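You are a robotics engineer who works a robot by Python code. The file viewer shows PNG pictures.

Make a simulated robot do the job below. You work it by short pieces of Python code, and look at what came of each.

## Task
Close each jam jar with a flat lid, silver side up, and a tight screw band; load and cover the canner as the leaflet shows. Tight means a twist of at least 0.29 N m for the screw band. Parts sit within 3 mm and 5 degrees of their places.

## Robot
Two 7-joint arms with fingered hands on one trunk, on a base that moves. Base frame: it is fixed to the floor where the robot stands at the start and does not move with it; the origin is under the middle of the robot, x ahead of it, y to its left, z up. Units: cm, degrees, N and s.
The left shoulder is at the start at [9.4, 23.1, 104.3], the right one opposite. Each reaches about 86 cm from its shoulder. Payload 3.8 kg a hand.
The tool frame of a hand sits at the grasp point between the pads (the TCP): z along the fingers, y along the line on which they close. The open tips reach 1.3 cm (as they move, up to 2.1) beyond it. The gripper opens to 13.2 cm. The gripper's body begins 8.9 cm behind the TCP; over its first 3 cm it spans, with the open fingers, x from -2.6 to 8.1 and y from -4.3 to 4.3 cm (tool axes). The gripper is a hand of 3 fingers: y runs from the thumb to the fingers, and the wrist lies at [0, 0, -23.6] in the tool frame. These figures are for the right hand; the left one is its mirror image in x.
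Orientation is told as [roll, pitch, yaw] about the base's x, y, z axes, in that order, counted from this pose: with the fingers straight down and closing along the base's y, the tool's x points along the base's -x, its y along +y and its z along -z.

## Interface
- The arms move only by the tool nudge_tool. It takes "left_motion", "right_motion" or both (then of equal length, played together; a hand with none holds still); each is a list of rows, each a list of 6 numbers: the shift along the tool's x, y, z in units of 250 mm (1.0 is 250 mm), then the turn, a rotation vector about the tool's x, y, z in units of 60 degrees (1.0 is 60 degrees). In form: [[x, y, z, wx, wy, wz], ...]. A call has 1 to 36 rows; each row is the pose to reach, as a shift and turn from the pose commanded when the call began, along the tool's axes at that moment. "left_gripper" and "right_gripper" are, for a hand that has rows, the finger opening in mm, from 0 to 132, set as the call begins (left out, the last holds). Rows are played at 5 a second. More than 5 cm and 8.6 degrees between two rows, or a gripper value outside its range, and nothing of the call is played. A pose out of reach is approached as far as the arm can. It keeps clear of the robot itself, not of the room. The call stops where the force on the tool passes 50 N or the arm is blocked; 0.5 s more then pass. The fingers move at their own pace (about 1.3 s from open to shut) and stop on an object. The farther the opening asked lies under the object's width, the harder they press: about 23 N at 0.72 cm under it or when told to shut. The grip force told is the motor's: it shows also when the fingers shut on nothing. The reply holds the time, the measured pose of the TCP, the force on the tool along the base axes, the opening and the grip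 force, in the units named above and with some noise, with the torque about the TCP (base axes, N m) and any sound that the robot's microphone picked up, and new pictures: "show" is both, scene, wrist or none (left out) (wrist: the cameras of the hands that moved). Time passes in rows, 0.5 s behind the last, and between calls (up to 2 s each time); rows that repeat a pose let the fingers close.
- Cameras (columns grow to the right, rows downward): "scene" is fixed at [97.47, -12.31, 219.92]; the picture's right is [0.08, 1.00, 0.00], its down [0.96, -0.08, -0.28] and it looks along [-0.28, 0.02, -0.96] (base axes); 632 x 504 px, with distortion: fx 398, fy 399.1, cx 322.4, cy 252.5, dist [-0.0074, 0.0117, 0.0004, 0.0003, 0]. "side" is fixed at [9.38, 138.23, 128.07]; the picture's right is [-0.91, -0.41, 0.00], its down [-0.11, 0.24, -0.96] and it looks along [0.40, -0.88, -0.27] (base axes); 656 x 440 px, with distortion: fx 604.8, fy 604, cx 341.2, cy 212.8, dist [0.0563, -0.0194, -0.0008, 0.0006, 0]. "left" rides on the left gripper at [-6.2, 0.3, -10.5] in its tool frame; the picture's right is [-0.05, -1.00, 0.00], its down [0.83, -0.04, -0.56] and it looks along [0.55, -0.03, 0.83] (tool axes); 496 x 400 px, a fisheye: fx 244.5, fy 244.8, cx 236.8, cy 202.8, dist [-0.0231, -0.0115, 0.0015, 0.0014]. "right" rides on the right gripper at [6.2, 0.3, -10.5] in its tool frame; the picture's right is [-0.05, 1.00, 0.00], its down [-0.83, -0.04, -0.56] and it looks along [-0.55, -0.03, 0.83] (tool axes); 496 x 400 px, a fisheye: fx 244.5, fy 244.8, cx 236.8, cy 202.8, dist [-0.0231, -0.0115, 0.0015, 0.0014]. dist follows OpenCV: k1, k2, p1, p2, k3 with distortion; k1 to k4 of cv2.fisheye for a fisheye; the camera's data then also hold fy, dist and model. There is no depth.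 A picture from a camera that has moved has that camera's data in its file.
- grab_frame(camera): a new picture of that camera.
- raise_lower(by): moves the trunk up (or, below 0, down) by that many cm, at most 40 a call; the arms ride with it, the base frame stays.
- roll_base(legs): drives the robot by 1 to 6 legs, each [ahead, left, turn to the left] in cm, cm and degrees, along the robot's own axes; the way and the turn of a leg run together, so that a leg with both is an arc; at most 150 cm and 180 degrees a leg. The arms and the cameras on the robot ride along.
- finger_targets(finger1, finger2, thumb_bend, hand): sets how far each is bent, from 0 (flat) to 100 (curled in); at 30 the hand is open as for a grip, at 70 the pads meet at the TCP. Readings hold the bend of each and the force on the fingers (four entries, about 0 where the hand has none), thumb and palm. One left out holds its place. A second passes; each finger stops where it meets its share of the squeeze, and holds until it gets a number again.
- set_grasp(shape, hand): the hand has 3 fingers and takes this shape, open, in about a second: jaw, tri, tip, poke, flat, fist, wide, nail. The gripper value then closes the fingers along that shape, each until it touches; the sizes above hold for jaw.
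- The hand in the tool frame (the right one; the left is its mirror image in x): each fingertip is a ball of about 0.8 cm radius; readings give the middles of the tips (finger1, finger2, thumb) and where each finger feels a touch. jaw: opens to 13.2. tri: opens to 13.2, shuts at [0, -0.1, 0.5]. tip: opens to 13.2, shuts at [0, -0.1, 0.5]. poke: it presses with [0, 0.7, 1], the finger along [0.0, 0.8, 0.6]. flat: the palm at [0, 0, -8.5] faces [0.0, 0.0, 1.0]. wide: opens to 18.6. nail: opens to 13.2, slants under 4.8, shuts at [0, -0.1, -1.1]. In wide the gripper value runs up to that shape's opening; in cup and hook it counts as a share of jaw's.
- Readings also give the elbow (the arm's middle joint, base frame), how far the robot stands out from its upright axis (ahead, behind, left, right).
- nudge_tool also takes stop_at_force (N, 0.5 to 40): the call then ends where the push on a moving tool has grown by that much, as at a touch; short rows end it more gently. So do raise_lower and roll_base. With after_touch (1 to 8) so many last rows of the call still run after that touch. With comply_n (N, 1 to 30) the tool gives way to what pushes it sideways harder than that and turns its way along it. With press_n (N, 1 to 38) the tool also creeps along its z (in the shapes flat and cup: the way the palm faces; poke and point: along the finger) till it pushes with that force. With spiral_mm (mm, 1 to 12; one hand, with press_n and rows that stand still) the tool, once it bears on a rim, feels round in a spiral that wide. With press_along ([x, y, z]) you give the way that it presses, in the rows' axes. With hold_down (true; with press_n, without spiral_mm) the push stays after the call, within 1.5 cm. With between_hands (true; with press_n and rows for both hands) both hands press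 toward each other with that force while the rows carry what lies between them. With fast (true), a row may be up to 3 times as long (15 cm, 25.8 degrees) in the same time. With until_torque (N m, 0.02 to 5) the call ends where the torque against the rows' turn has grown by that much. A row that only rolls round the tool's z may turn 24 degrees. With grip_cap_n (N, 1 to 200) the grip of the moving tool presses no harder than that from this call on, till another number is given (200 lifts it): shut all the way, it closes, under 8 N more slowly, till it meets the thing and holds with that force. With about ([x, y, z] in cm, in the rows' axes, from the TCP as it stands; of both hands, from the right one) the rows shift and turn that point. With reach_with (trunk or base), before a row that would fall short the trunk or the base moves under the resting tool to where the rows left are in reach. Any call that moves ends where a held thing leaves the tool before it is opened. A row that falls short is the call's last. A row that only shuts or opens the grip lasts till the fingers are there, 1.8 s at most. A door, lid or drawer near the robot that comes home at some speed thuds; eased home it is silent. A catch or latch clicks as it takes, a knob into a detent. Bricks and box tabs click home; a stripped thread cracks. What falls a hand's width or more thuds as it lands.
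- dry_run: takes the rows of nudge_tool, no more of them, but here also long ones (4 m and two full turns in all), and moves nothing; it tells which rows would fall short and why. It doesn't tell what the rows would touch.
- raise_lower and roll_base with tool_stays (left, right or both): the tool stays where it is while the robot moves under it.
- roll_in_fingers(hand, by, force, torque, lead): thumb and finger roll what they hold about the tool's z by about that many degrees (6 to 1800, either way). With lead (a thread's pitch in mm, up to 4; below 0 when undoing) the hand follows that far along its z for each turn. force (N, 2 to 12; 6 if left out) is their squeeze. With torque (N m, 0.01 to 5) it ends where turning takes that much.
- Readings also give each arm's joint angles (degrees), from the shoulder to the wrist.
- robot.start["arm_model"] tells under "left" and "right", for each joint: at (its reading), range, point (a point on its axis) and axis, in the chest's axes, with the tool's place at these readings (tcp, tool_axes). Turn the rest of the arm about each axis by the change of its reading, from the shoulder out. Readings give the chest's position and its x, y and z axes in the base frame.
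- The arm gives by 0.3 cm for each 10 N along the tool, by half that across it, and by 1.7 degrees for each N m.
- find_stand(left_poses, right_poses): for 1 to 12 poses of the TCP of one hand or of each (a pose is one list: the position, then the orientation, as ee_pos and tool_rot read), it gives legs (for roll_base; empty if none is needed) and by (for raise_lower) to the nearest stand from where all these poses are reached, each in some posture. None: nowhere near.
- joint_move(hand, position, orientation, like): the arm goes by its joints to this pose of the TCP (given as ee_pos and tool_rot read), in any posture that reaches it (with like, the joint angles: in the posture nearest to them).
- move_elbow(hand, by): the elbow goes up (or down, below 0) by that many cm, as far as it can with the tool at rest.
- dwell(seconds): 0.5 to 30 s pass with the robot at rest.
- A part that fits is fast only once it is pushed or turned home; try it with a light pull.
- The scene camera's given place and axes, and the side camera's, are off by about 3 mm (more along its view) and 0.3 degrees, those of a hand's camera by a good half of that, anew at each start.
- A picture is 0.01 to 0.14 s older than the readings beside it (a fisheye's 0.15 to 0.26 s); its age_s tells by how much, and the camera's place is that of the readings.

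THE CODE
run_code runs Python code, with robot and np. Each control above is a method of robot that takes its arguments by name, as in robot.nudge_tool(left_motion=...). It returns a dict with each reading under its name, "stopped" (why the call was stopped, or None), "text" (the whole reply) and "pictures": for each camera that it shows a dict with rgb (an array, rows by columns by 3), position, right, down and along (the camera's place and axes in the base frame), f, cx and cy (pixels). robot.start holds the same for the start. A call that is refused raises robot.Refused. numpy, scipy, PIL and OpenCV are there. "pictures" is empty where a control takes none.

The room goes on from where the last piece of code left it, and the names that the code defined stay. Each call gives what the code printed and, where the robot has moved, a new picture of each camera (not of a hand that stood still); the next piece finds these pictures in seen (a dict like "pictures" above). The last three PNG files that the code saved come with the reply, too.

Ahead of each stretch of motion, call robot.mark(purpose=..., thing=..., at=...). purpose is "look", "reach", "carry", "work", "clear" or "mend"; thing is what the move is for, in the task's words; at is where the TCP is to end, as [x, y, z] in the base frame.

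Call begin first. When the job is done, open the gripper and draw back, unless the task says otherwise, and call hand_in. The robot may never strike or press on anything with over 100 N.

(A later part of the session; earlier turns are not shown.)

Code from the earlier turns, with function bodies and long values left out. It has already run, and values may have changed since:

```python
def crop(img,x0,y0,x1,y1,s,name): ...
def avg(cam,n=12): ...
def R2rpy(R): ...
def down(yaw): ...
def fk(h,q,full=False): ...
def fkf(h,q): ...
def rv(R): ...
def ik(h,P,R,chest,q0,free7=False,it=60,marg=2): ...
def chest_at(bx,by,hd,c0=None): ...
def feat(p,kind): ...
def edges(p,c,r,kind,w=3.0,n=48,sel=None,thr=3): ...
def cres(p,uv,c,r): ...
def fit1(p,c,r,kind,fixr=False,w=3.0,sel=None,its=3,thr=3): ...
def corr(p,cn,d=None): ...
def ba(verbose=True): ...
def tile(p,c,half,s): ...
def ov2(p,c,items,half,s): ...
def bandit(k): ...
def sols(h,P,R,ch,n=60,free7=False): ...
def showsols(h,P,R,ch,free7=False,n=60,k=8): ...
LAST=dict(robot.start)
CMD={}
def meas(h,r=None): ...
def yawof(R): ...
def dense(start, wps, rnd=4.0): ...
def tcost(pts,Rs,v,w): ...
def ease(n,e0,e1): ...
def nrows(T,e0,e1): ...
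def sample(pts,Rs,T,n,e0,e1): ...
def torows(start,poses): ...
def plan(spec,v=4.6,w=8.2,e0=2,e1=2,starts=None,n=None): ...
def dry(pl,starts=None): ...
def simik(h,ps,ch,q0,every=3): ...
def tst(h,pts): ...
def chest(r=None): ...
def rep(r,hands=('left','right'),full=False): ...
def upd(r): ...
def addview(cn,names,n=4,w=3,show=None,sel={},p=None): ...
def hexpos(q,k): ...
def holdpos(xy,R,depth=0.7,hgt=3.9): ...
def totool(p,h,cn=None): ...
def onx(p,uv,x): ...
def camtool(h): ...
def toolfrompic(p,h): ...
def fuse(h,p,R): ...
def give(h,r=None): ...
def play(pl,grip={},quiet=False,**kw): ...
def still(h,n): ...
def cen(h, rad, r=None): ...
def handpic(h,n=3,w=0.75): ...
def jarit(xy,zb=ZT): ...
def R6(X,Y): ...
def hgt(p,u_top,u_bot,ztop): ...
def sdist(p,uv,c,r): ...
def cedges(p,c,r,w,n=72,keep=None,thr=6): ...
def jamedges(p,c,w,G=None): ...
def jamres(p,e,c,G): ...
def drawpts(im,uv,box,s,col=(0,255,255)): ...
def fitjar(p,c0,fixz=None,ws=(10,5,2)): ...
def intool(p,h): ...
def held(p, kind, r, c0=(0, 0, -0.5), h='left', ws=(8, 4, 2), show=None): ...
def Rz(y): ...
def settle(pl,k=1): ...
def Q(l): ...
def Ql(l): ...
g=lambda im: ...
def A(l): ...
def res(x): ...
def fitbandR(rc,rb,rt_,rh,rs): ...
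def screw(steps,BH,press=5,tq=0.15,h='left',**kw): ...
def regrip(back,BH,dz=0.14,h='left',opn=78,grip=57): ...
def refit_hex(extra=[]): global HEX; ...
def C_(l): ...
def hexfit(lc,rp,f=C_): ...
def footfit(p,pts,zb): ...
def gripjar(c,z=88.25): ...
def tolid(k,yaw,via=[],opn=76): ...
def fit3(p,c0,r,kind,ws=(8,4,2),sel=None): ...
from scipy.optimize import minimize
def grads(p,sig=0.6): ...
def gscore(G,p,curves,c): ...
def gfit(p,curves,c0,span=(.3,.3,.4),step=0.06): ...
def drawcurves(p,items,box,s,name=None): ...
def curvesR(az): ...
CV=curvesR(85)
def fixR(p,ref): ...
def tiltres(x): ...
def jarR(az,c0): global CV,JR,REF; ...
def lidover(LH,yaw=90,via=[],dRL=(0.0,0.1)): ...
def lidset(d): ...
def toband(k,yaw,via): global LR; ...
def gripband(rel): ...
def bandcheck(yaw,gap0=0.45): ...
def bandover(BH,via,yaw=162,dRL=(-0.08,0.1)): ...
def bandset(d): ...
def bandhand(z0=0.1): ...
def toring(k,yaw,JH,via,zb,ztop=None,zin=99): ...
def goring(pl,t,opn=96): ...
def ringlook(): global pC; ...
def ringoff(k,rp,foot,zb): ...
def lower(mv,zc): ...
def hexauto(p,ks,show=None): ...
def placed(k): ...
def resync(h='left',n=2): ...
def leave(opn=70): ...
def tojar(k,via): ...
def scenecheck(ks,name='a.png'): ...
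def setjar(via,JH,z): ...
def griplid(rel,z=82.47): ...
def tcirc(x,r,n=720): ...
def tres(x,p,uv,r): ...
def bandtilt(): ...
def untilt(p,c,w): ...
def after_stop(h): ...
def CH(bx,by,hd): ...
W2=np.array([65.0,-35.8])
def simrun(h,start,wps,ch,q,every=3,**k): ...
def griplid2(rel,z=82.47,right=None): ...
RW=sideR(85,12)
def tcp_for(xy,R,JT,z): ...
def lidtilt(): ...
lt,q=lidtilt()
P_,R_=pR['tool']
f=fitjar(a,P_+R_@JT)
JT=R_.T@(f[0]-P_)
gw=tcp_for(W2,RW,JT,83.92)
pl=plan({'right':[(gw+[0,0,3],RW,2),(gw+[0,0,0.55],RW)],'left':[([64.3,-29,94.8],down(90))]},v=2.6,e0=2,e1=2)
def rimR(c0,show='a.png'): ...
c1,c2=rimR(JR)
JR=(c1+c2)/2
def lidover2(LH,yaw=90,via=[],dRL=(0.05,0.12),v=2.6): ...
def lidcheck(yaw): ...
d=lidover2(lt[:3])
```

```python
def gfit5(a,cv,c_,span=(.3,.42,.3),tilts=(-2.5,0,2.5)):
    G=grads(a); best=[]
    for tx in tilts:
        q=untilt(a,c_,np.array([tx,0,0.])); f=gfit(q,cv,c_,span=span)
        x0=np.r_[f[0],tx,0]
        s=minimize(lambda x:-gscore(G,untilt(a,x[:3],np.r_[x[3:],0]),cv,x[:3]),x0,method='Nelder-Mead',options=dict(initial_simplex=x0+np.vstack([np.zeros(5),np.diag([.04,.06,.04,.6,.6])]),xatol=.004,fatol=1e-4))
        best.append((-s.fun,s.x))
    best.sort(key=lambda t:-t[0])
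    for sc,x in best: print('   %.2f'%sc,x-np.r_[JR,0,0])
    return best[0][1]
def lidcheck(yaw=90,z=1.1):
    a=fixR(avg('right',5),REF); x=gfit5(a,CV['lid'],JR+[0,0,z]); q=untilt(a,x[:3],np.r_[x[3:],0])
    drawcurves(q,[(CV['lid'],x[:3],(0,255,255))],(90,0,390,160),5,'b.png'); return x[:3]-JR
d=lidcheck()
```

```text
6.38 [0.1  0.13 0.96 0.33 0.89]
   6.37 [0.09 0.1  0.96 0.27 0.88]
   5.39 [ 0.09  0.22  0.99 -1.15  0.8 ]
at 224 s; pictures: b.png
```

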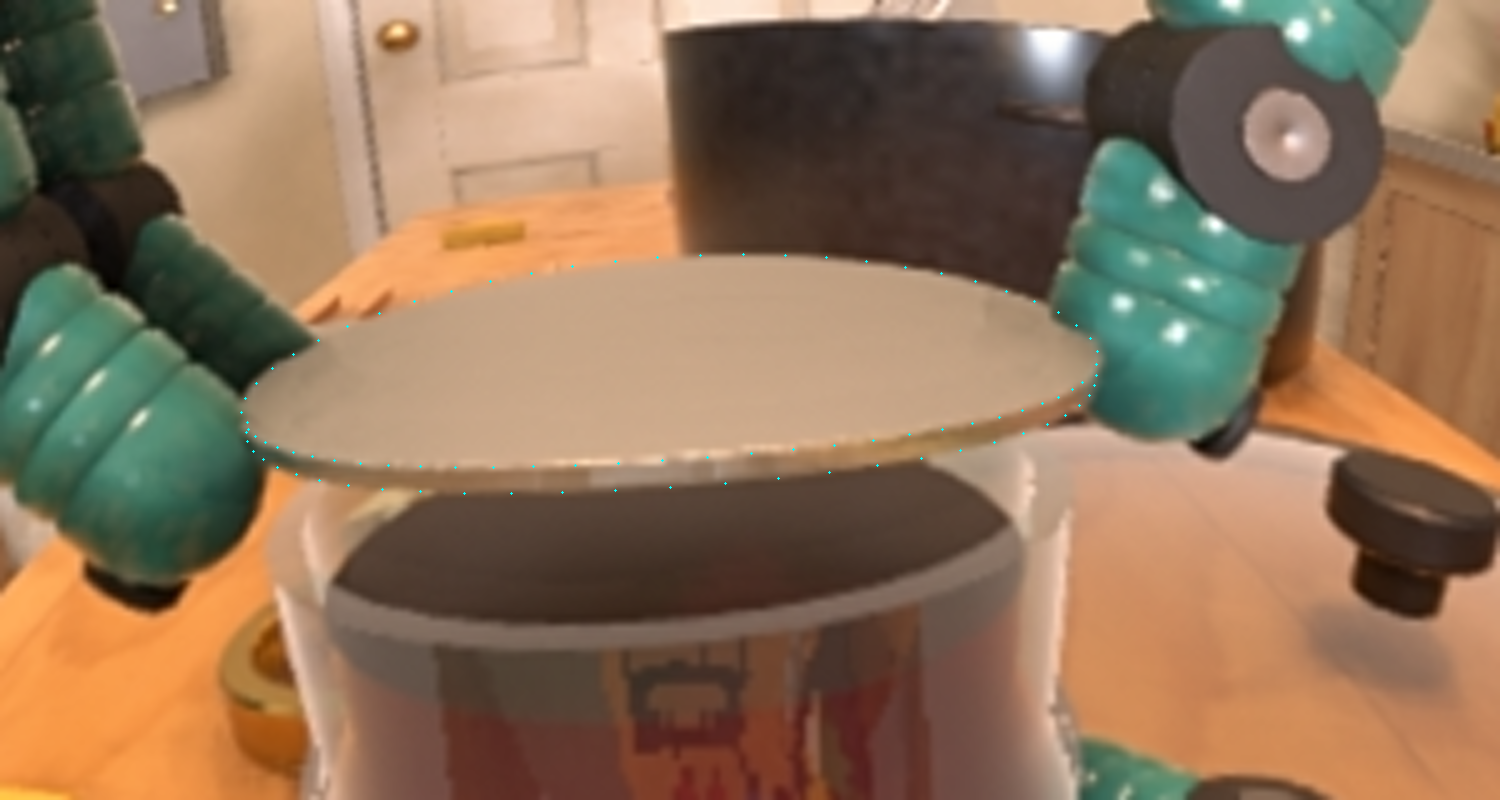

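```python
d=lidset([-0.09,-0.10,-0.92])
```

```text
t 225.2 stopped: None
  L [ 64.93 -35.47  89.49] [-0.2, -0.1, 89.7] err [-0.04  0.02 -0.03] [ 0.1 -0.2 -0.3] F [-0.1, 1.1, -0.6] T [-0.04, 0.02, 0.0]
    open 5.88 grip 3.8 ff [2.0, 1.4] [3.4, 0.0] tips [[-1.21, 3.84, 0.45], [1.14, 3.82, 0.44], [0.0, -3.76, 0.46]] q [143, 52, -91, 107, -67, 81, 82] elb [58, -7, 117]
   * left_touch : [[-0.89, 3.2, 0.42], [1.03, 3.1, 0.41], [-0.03, -3.15, 0.44]]
   * right_touch : [[1.03, 3.2, 0.51], [-1.21, 3.24, 0.5], [-0.06, -3.75, 0.55]]
   * left joints allow a turn about the tool's z of : [260.0, -100.0]
lid (array([ 64.95, -35.66,  89.15]), np.float64(5.89)) d [-0.01 -0.05  0.16]
at 225 s; pictures: scene, left, side, b.png
```

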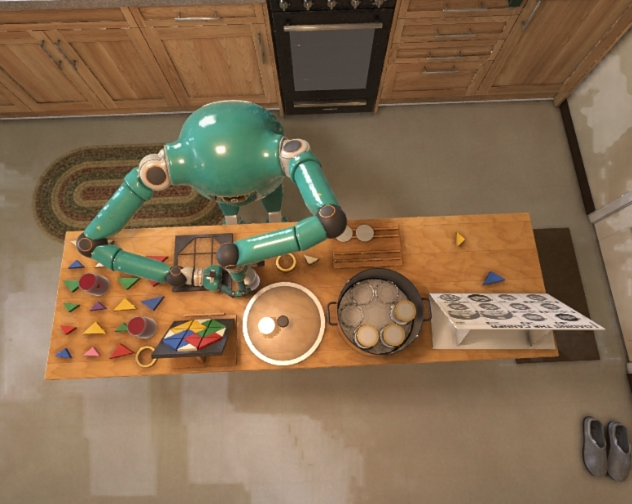

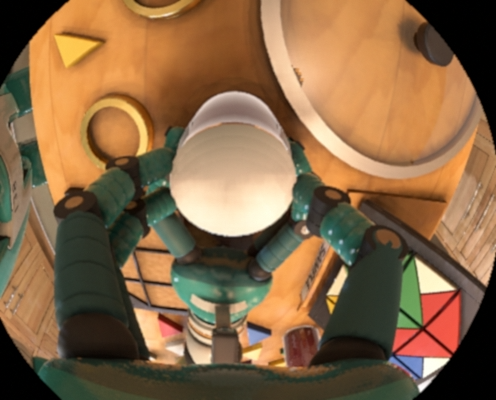

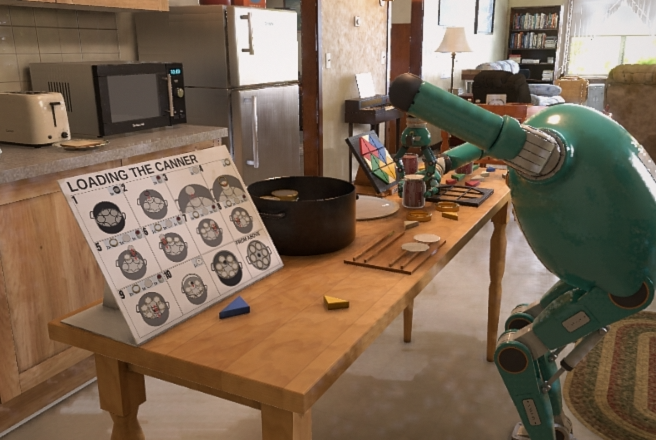

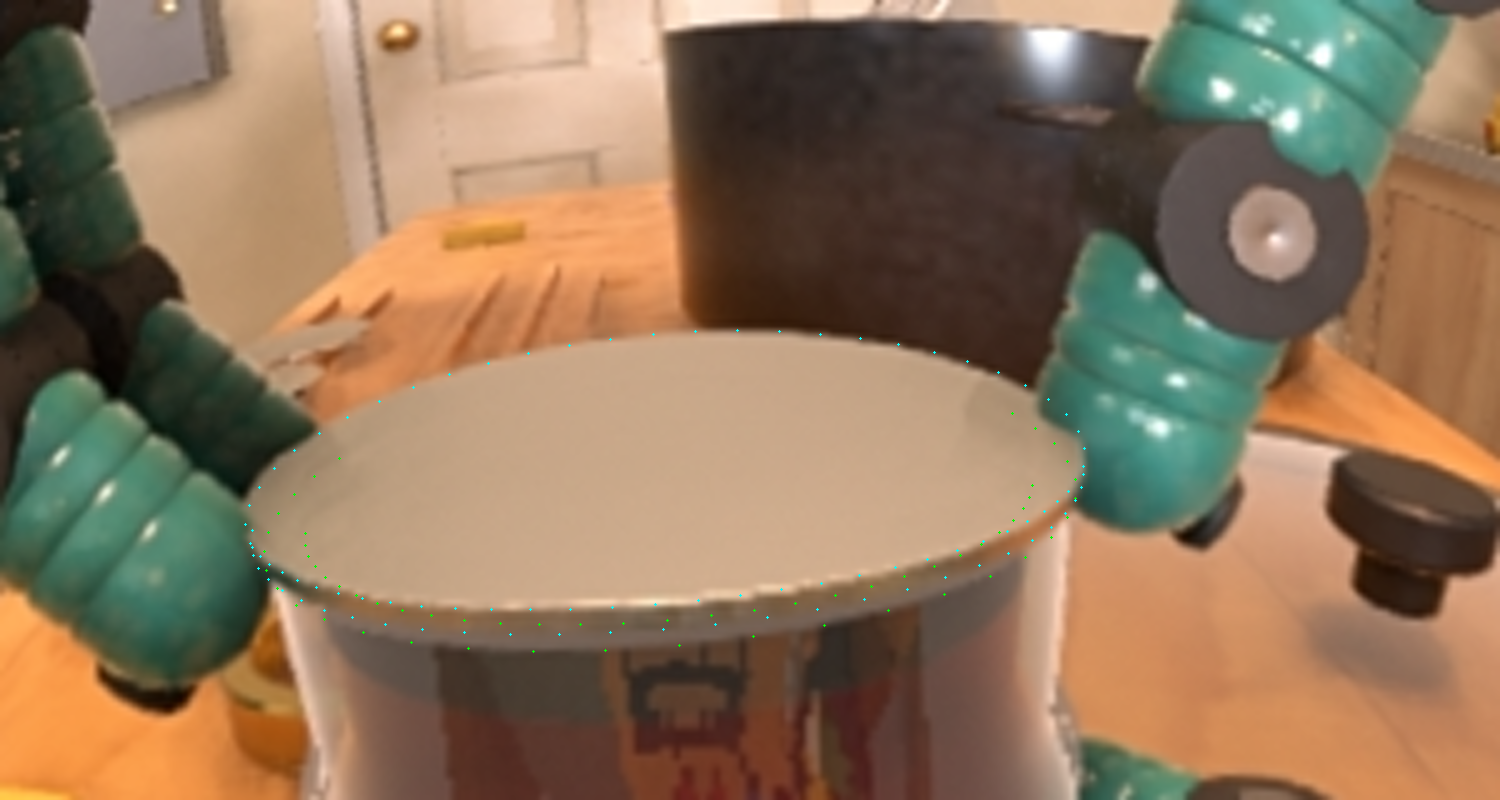

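```python
rel=toband('B5',138,[([57,-34.8,93],None,3)])
```

```text
every row is in reach 9
t 228.6 stopped: None
  L [ 54.11 -35.25  84.13] [0.2, -0.2, 137.9] err [-0.18  0.13 -0.07] [-0.   0.3 -0.1] F [-0.3, 0.1, 0.1] T [-0.02, -0.02, 0.0]
    open 8.06 grip 0.1 ff [0.1, 0.0] [0.0, 0.1] tips [[-1.26, 4.89, 0.41], [1.19, 4.87, 0.52], [-0.02, -5.0, 0.45]] q [150, 50, -100, 130, -70, 65, 150] elb [57, -8, 119]
   * right_touch : [[1.1, 3.17, 0.56], [-1.23, 3.2, 0.51], [-0.01, -3.69, 0.48]]
   * left joints allow a turn about the tool's z of : [330.0, -30.0]
lid on jar [-0.03 -0.14  0.04]
band (array([ 54.37, -35.38,  81.82]), 72, 0.1) [ 54.29 -35.38  81.47] rel [ 0.09  0.01 -2.33]
at 229 s; pictures: scene, left, side
```

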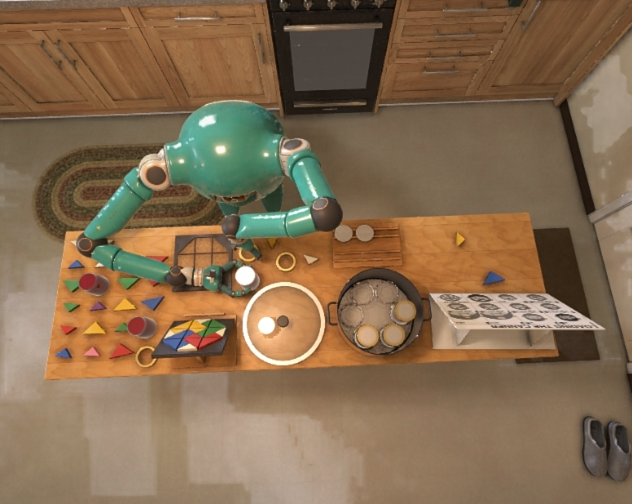

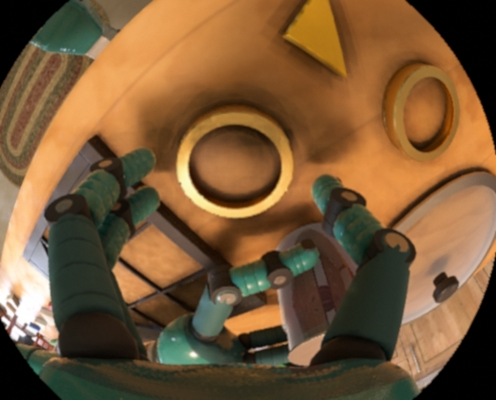

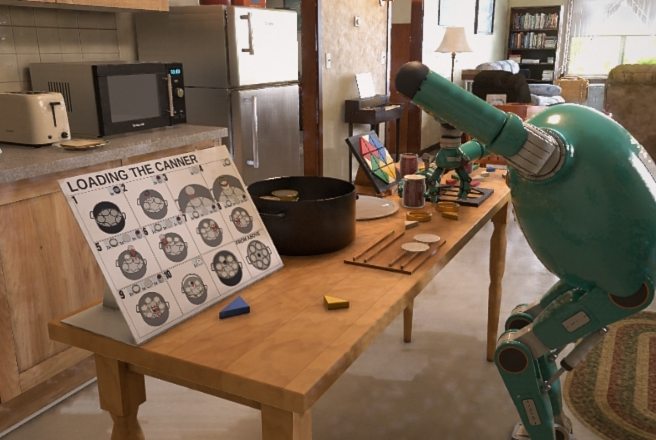

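```python
def gripband(rel,dz=0.0):
    p0,Rr=CMD['left']; t=p0+rel; t[2]=np.clip(t[2]-0.05,81.62,81.78)
    t[:2]-=(Rz(yawof(Rr))@np.array([-0.02,0.08,0]))[:2]
    r=play(plan({'left':[(t,Rr)]},v=1.5,e0=0,e1=1),quiet=True); print('down',LAST['left_ee_pos'],LAST['left_wrist_force'],LAST['left_finger forces'])
    r=play({'left':still('left',1)},grip={'left':57})
    p=handpic('left',w=1.0); f=held(p,'hole',2.72,c0=(0,0,0),show='a.png'); print('band in hand',f); return f[0]
BH=gripband(rel); bt=bandtilt()
d=lidcheck(z=0.02)
```

```text
down [54.32, -35.24, 81.79] [-0.2, -0.4, 0.0] [0.0, 0.0, 0.0, 0.1, 0.0, 0.0]
t 230.7 stopped: None
  L [ 54.32 -35.22  81.81] [0.2, -0.2, 137.8] err [-0.06  0.05  0.03] [-0.   0.2 -0.2] F [-0.7, 0.0, 0.1] T [0.0, -0.01, -0.01]
    open 6.26 grip 21.0 ff [10.9, 10.9] [21.7, 0.0] tips [[-1.12, 4.04, 0.44], [1.19, 4.06, 0.51], [0.0, -3.94, 0.42]] q [147, 49, -102, 130, -74, 63, 151] elb [58, -9, 118]
   * left_mean force : [0.04, 0.06, 0.21]
   * left_touch : [[-0.91, 3.58, 0.45], [1.02, 3.58, 0.54], [0.05, -3.45, 0.18]]
   * right_mean force : [-0.36, -0.58, 3.54]
   * right_touch : [[1.13, 3.13, 0.46], [-1.22, 3.19, 0.6], [0.03, -3.73, 0.47]]
   * left joints allow a turn about the tool's z of : [330.0, -30.0]
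band in hand (array([0.03, 0.08, 0.15]), 72, 0.33)
band level fit [0.04 0.09 0.15] tilt fit [ 0.05  0.11  0.17 -2.12  0.32] 0.14
   6.54 [-0.03 -0.1   0.03  0.4  -0.09]
   6.54 [-0.02 -0.08  0.03  0.45 -0.07]
   5.53 [-0.04 -0.25  0.13 -1.68 -0.33]
at 231 s; pictures: scene, left, side, a.png, b.png
```

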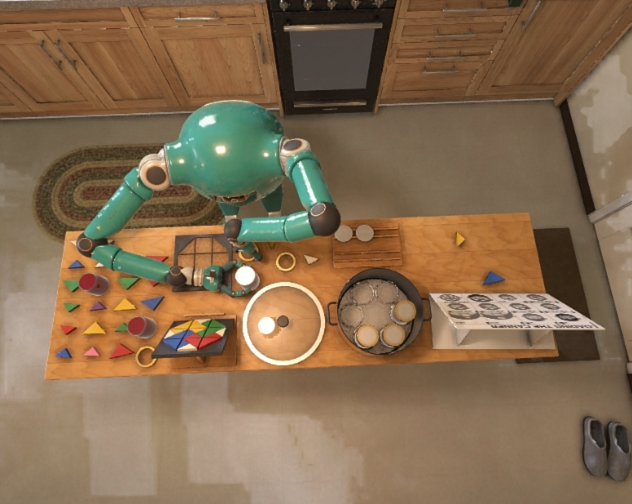

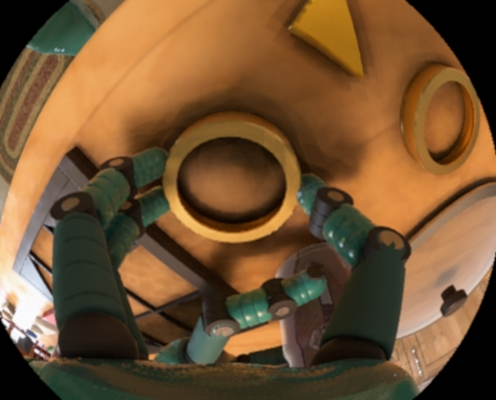

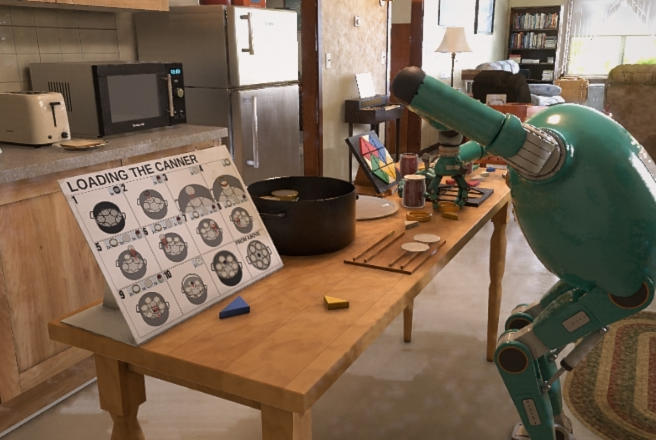

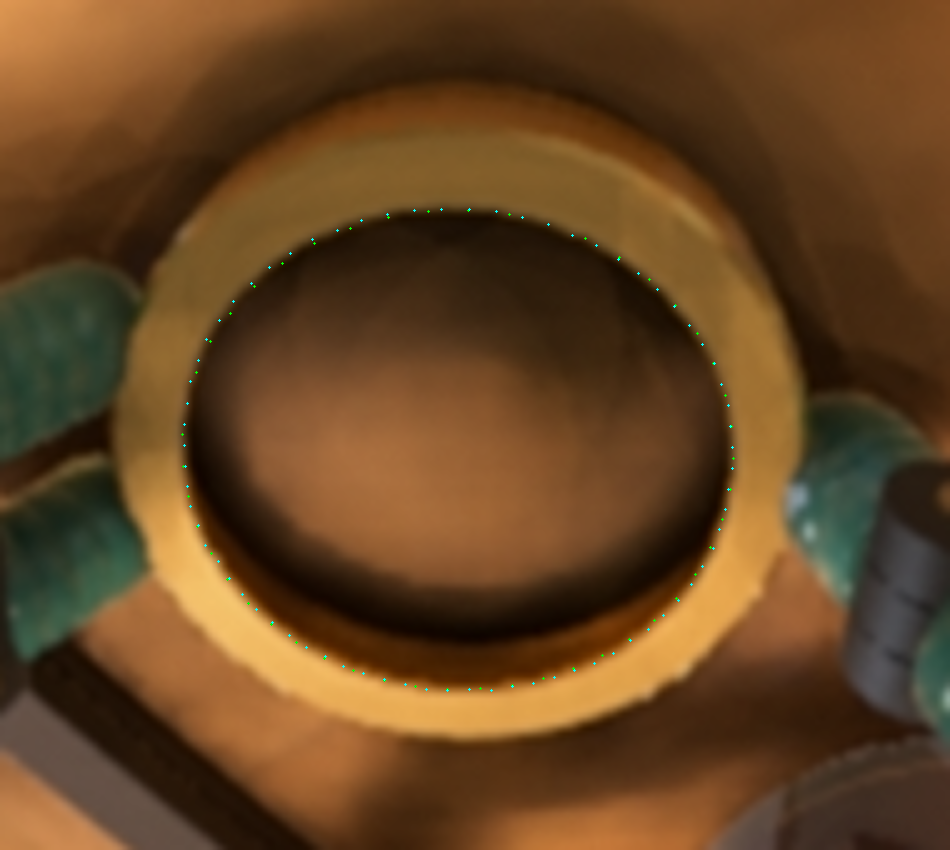

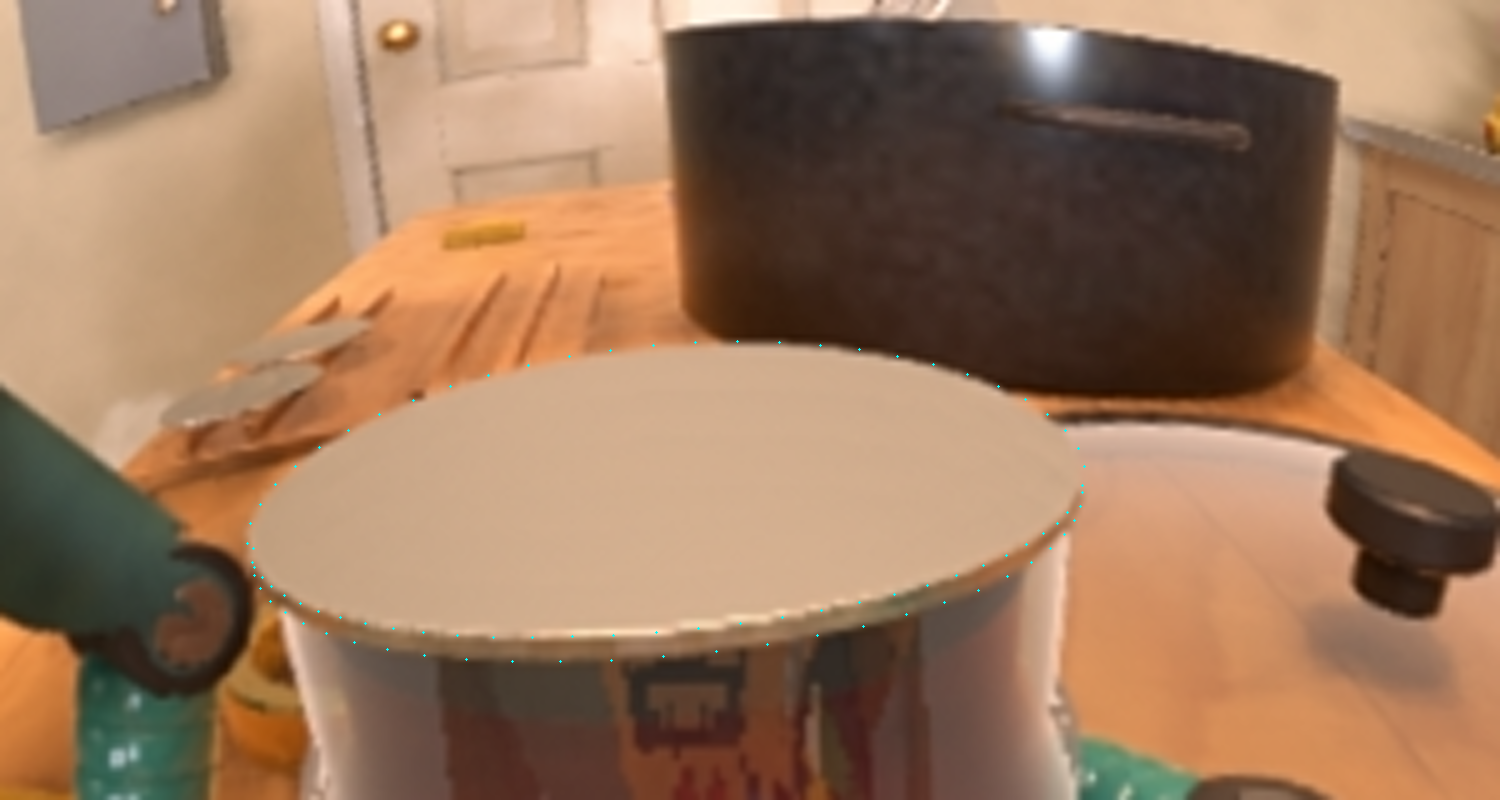

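```python
LR=JR+d
def bandcheck2(yaw):
    a=fixR(avg('right',6),REF); bt=bandtilt(); w_=Rz(yaw)@np.r_[bt[3:],0]; c_=JR+[0,0,2.2]
    q=untilt(a,c_,w_); f=gfit(q,CV['band'],c_,span=(.36,.42,.36)); b=f[0]; print('R: band-jar',b-JR,f[1],'band-lid',(b-LR)[:2])
    drawcurves(q,[(CV['band'],b,(0,255,0))],(130,20,340,145),6,'b.png')
    p=handpic('left',w=1.0); ql=intool(p,'left'); cv=[(0,3.24,115,245,1)]
    z=bt[2]-(b[2]-JR[2]-0.16); fl=gfit(ql,cv,[bt[0],bt[1],z],span=(.3,.4,0),step=0.04); print('L: band-lid',(Rz(yaw)@(bt[:3]-fl[0]))[:2],fl[1])
    drawcurves(ql,[(cv,fl[0],(0,255,0))],(155,85,315,250),5,'a.png'); return bt[:3]
def bandover2(BH,via,yaw=162,dRL=(-0.24,0.22)):
    tgt=np.r_[(JR[:2]+LR[:2])/2+dRL,0]-Rz(yaw)@BH; p0=CMD['left'][0]
    robot.mark(purpose='carry',thing='screw band',at=[float(tgt[0]),float(tgt[1]),90.1])
    pl=settle(plan({'left':via+[([tgt[0],tgt[1],93.8],down(yaw),2.0),([tgt[0],tgt[1],91.15],down(yaw))]},v=3.8,e1=3))
    for p,R in pl['left']:
        rr=np.linalg.norm(p[:2]-JR[:2])
        if 0.6<rr<9.6 and p[2]<91.3: print('LOW near jar',p,rr)
    d=dry(pl).split('\n')[0]; print(d,len(pl['left'])); assert d.startswith('every')
    r=play(pl); return bandcheck2(yaw)
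p0=CMD['left'][0]
BH=bandover2(BH,[([p0[0],p0[1],93.5],None,3)],yaw=164)
```

```text
every row is in reach 10
t 232.9 stopped: None
  L [ 64.88 -35.22  91.24] [0.1, -0.1, 163.9] err [0.11 0.14 0.09] [-0.1  0.1 -0.1] F [0.1, 0.0, -0.3] T [-0.01, 0.02, -0.02]
    open 6.3 grip 18.8 ff [9.5, 9.9] [19.3, 0.0] tips [[-1.24, 4.02, 0.5], [1.18, 3.96, 0.48], [0.08, -4.05, 0.33]] q [152, 52, -100, 107, -60, 76, 152] elb [56, -7, 120]
   * left_touch : [[-0.82, 3.57, 0.56], [1.02, 3.39, 0.44], [0.08, -3.35, 0.27]]
   * right_touch : [[1.14, 3.23, 0.52], [-1.19, 3.21, 0.48], [-0.09, -3.65, 0.48]]
   * left joints allow a turn about the tool's z of : [330.0, -30.0]
band level fit [0.06 0.05 0.17] tilt fit [ 0.07  0.06  0.18 -1.75 -0.21] 0.25
R: band-jar [ 0.02 -0.06  2.25] 6.12 band-lid [0.05 0.04]
L: band-lid [0.02 0.09] 1.64
at 233 s; pictures: scene, left, side, b.png, a.png
```

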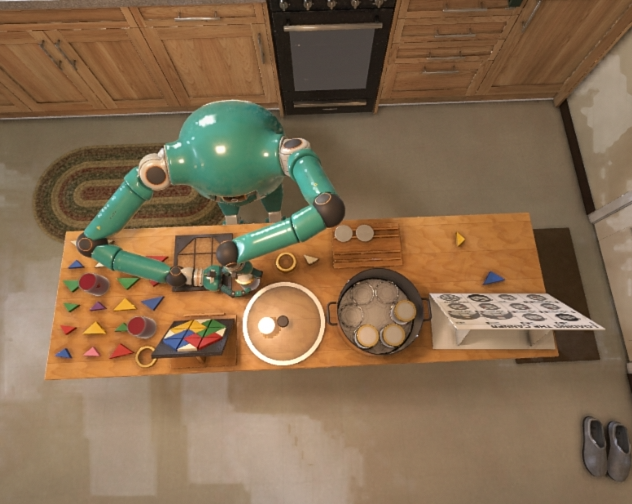

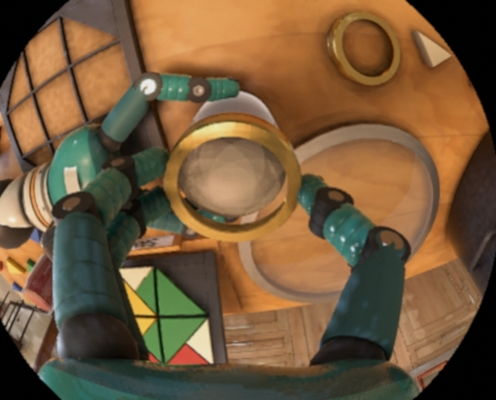

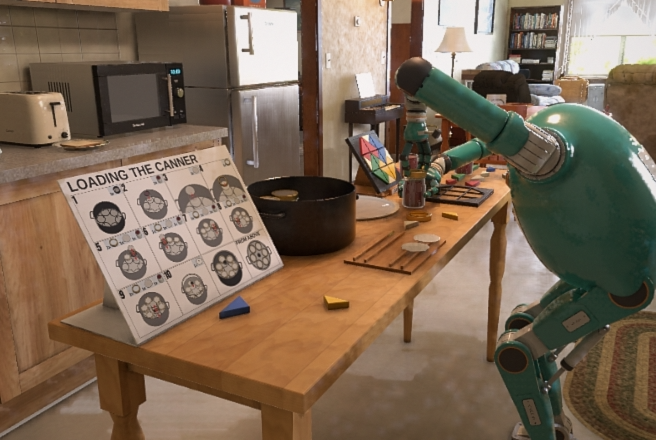

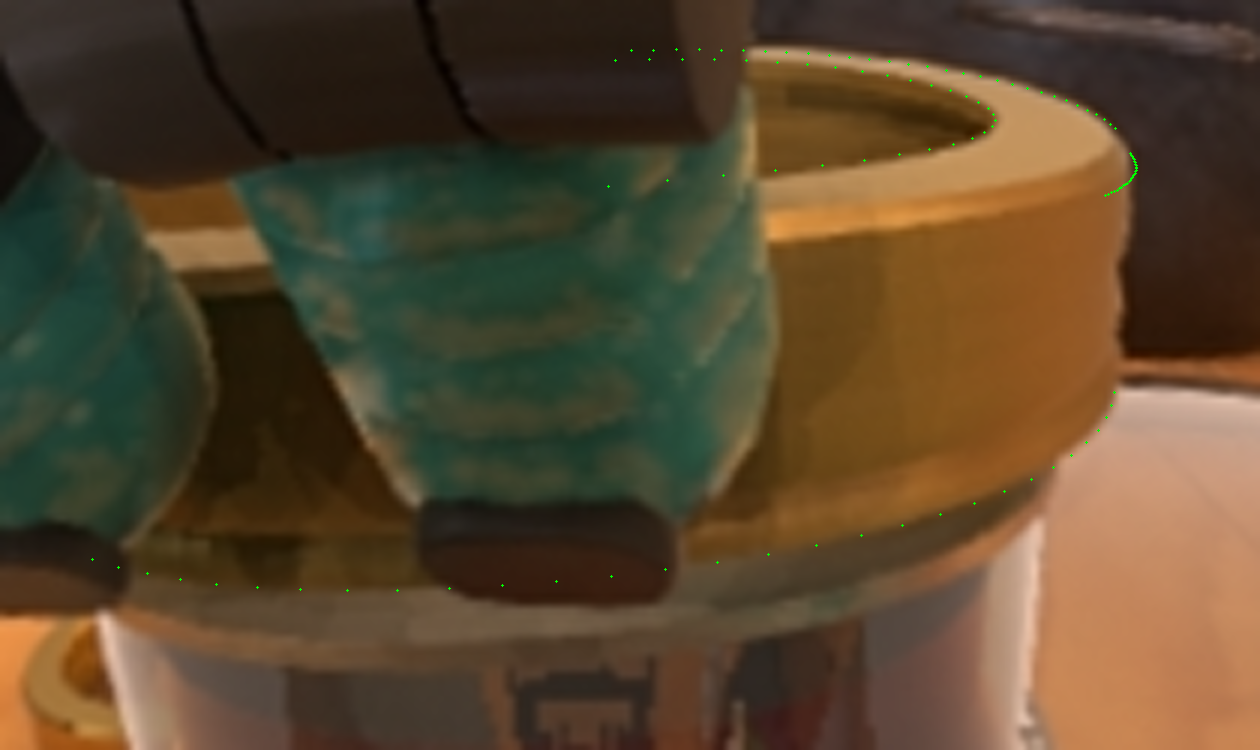

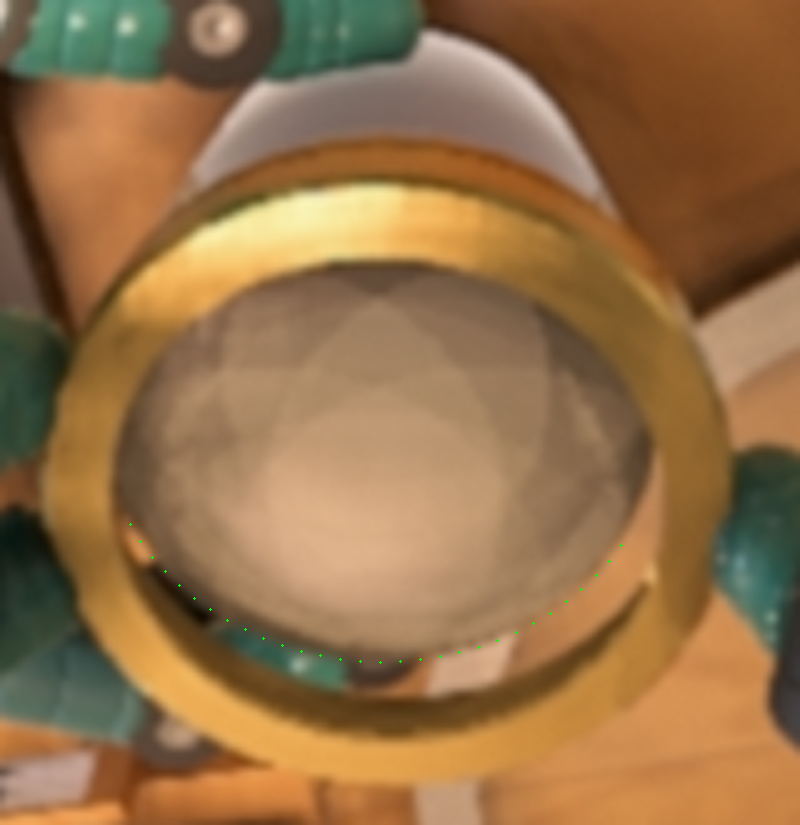

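```python
d=bandset([-0.03,-0.06])
```

```text
t 234.9 stopped: None
  L [ 64.73 -35.43  90.1 ] [0.3, 0.1, 163.9] err [-0.03 -0.04 -0.95] [-0.3 -0.  -0.1] F [1.6, -0.5, 3.6] T [-0.34, 0.1, 0.03]
    open 6.3 grip 19.9 ff [9.7, 9.7] [19.2, 0.1] tips [[-1.24, 4.02, 0.5], [1.18, 3.96, 0.48], [0.08, -4.05, 0.33]] q [151, 52, -100, 108, -61, 75, 153] elb [57, -7, 120]
   * left_mean force : [0.04, -0.06, 0.31]
   * left_touch : [[-0.81, 3.57, 0.42], [0.99, 3.53, 0.57], [0.01, -3.5, 0.13]]
   * right_mean force : [-0.34, -0.56, 3.98]
   * right_touch : [[1.06, 3.2, 0.49], [-1.29, 3.24, 0.51], [0.03, -3.75, 0.43]]
   * left joints allow a turn about the tool's z of : [330.0, -30.0]
band-jar [-0.16 -0.37  1.39] 5.56
at 235 s; pictures: scene, left, side, b.png
```

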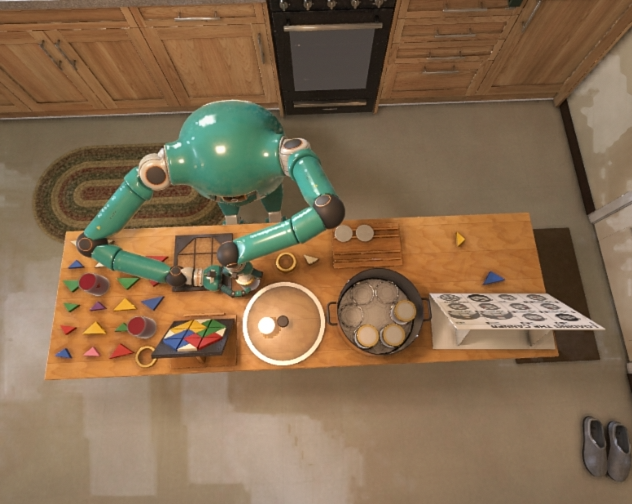

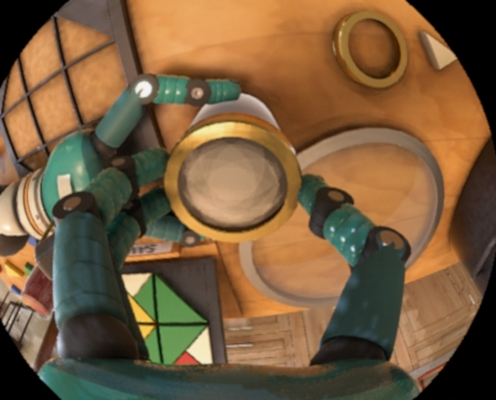

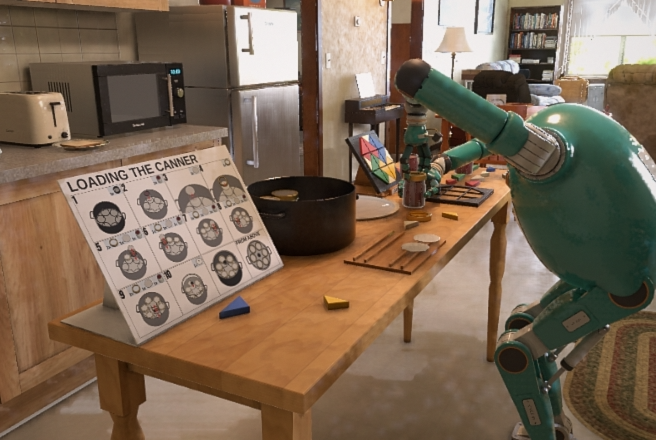

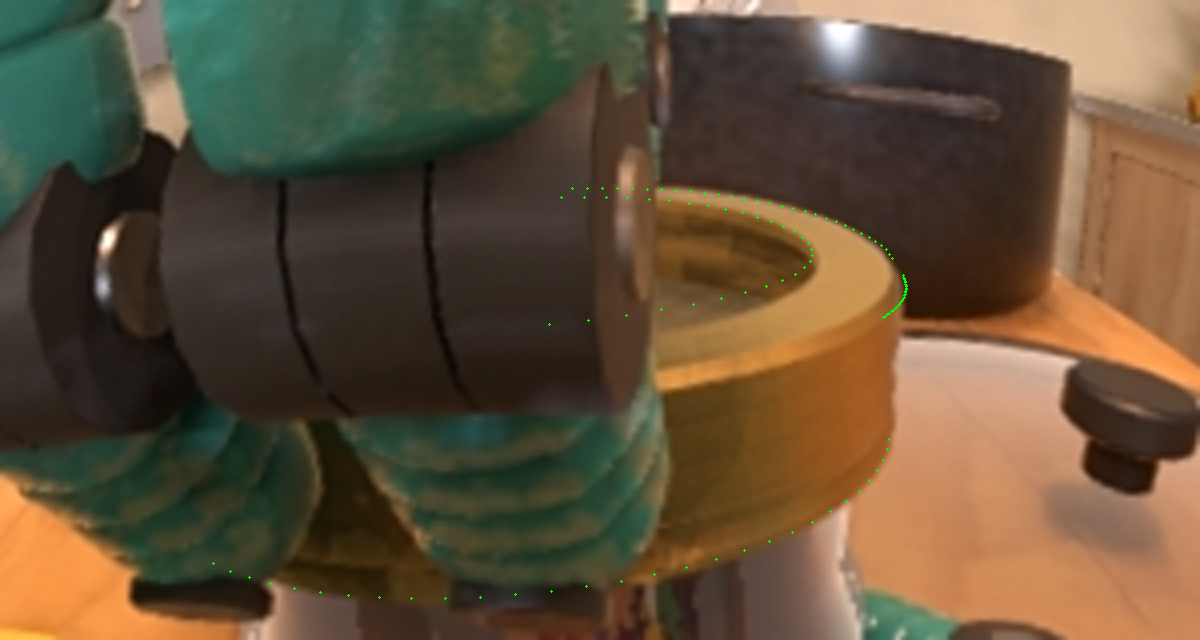

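```python
robot.mark(purpose='work',thing='screw band',at=[65.0,-35.6,89.6])
r=screw([8,16]+[20]*14+[12,6],BH,press=5,tq=0.25)
a=fixR(handpic('right'),REF); crop(a['rgb'],90,0,390,160,4,'b.png')
```

```text
turned 321.9
t 239.1 stopped: None
  L [ 64.53 -35.38  89.5 ] [0.8, 0.0, -157.9] err [-0.13 -0.    0.11] [-0.7 -0.3  0.1] F [0.2, 0.5, 3.8] T [-0.26, -0.1, 0.06]
    open 6.29 grip 19.2 ff [10.0, 10.7] [19.6, 0.0] tips [[-1.24, 4.02, 0.5], [1.18, 3.96, 0.48], [-0.03, -4.09, 0.32]] q [120, 47, -61, 108, -80, 102, -159] elb [61, -6, 106]
  R [ 65.05 -35.65  83.98] [-0.5, 78.0, -95.1] err [-0.06  0.03  0.04] [-0.   0.1  0.1] F [-0.8, -0.4, 4.6] T [0.0, 0.07, -0.09]
    open 6.32 grip 18.7 ff [9.1, 8.0] [18.2, 0.0] tips [[1.23, 3.69, 0.5], [-1.22, 3.71, 0.48], [0.03, -4.33, 0.46]] q [78, 69, -61, 122, 139, -15, 19] elb [51, -85, 93]
   * left_touch : [[-0.93, 3.45, 0.49], [1.06, 3.43, 0.55], [-0.09, -3.48, 0.29]]
   * right_touch : [[1.14, 3.2, 0.54], [-1.2, 3.23, 0.5], [-0.02, -3.71, 0.43]]
   * left joints allow a turn about the tool's z of : [10.0, -340.0]
[]
at 239 s; pictures: scene, left, side, b.png
```

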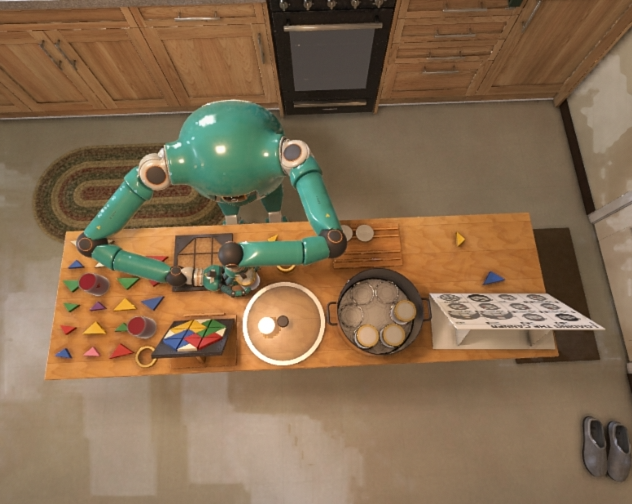

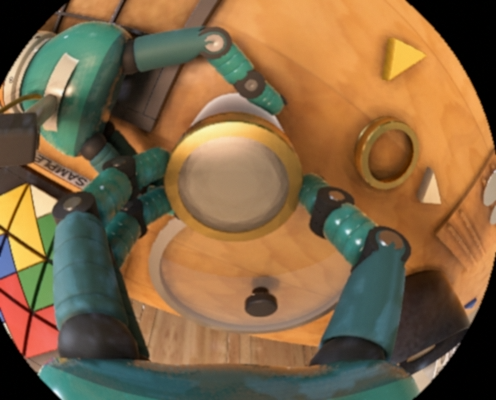

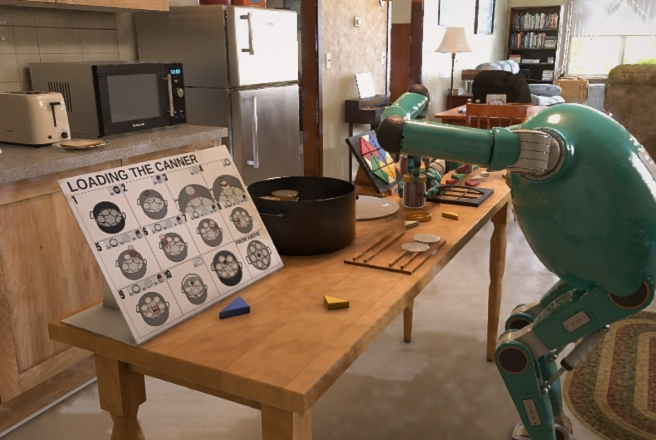

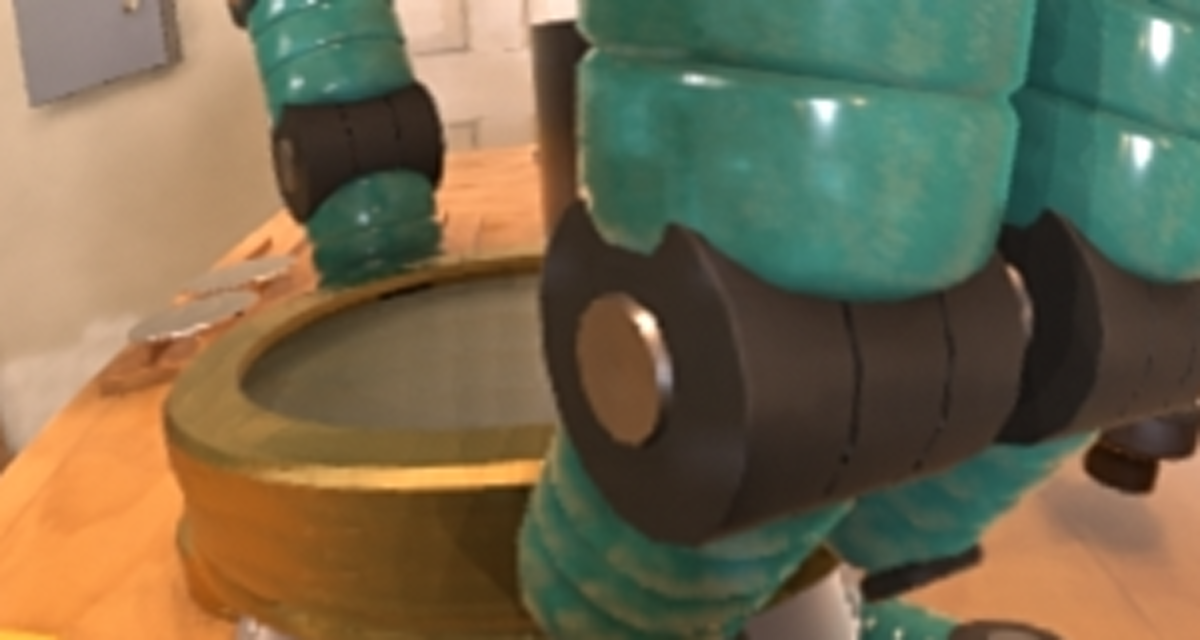

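```python
r=regrip(290,[0,0.07,0],dz=0.32); BH=bandhand()
```

```text
t 243.8 stopped: None
  L [ 64.72 -35.4   89.14] [-0.3, 0.0, 132.2] err [-0.02 -0.   -0.25] [ 0.2 -0.2  0.2] F [-0.3, -0.3, -0.8] T [0.0, -0.01, 0.03]
    open 7.75 grip 0.1 ff [0.0, 0.1] [0.0, 0.1] tips [[-1.24, 4.73, 0.52], [1.21, 4.74, 0.47], [0.0, -4.83, 0.37]] q [137, 52, -83, 108, -71, 86, 127] elb [59, -6, 114]
   * right_touch : [[1.06, 3.17, 0.51], [-1.19, 3.24, 0.51], [-0.05, -3.67, 0.47]]
   * left joints allow a turn about the tool's z of : [300.0, -50.0]
t 244.8 stopped: None
  L [ 64.85 -35.29  89.69] [-0.1, 0.1, 131.9] err [ 0.11  0.11 -0.02] [ 0.  -0.2 -0.1] F [0.8, -0.1, -0.7] T [-0.05, 0.0, 0.03]
    open 6.3 grip 21.8 ff [9.7, 10.1] [20.0, 0.1] tips [[-1.18, 4.0, 0.47], [1.2, 4.02, 0.49], [0.04, -4.06, 0.39]] q [137, 52, -83, 108, -70, 86, 127] elb [59, -6, 114]
   * left_mean force : [0.17, 0.05, -0.1]
   * left_touch : [[-1.04, 3.49, 0.6], [0.9, 3.5, 0.45], [-0.03, -3.58, 0.48]]
   * right_mean force : [-1.2, 0.31, 4.45]
   * right_touch : [[1.08, 3.26, 0.47], [-1.18, 3.22, 0.48], [-0.03, -3.69, 0.49]]
   * left joints allow a turn about the tool's z of : [300.0, -50.0]
band in hand (array([ 0.07, -0.02,  0.12]), np.float64(5.72))
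at 245 s; pictures: scene, left, side, a.png
```

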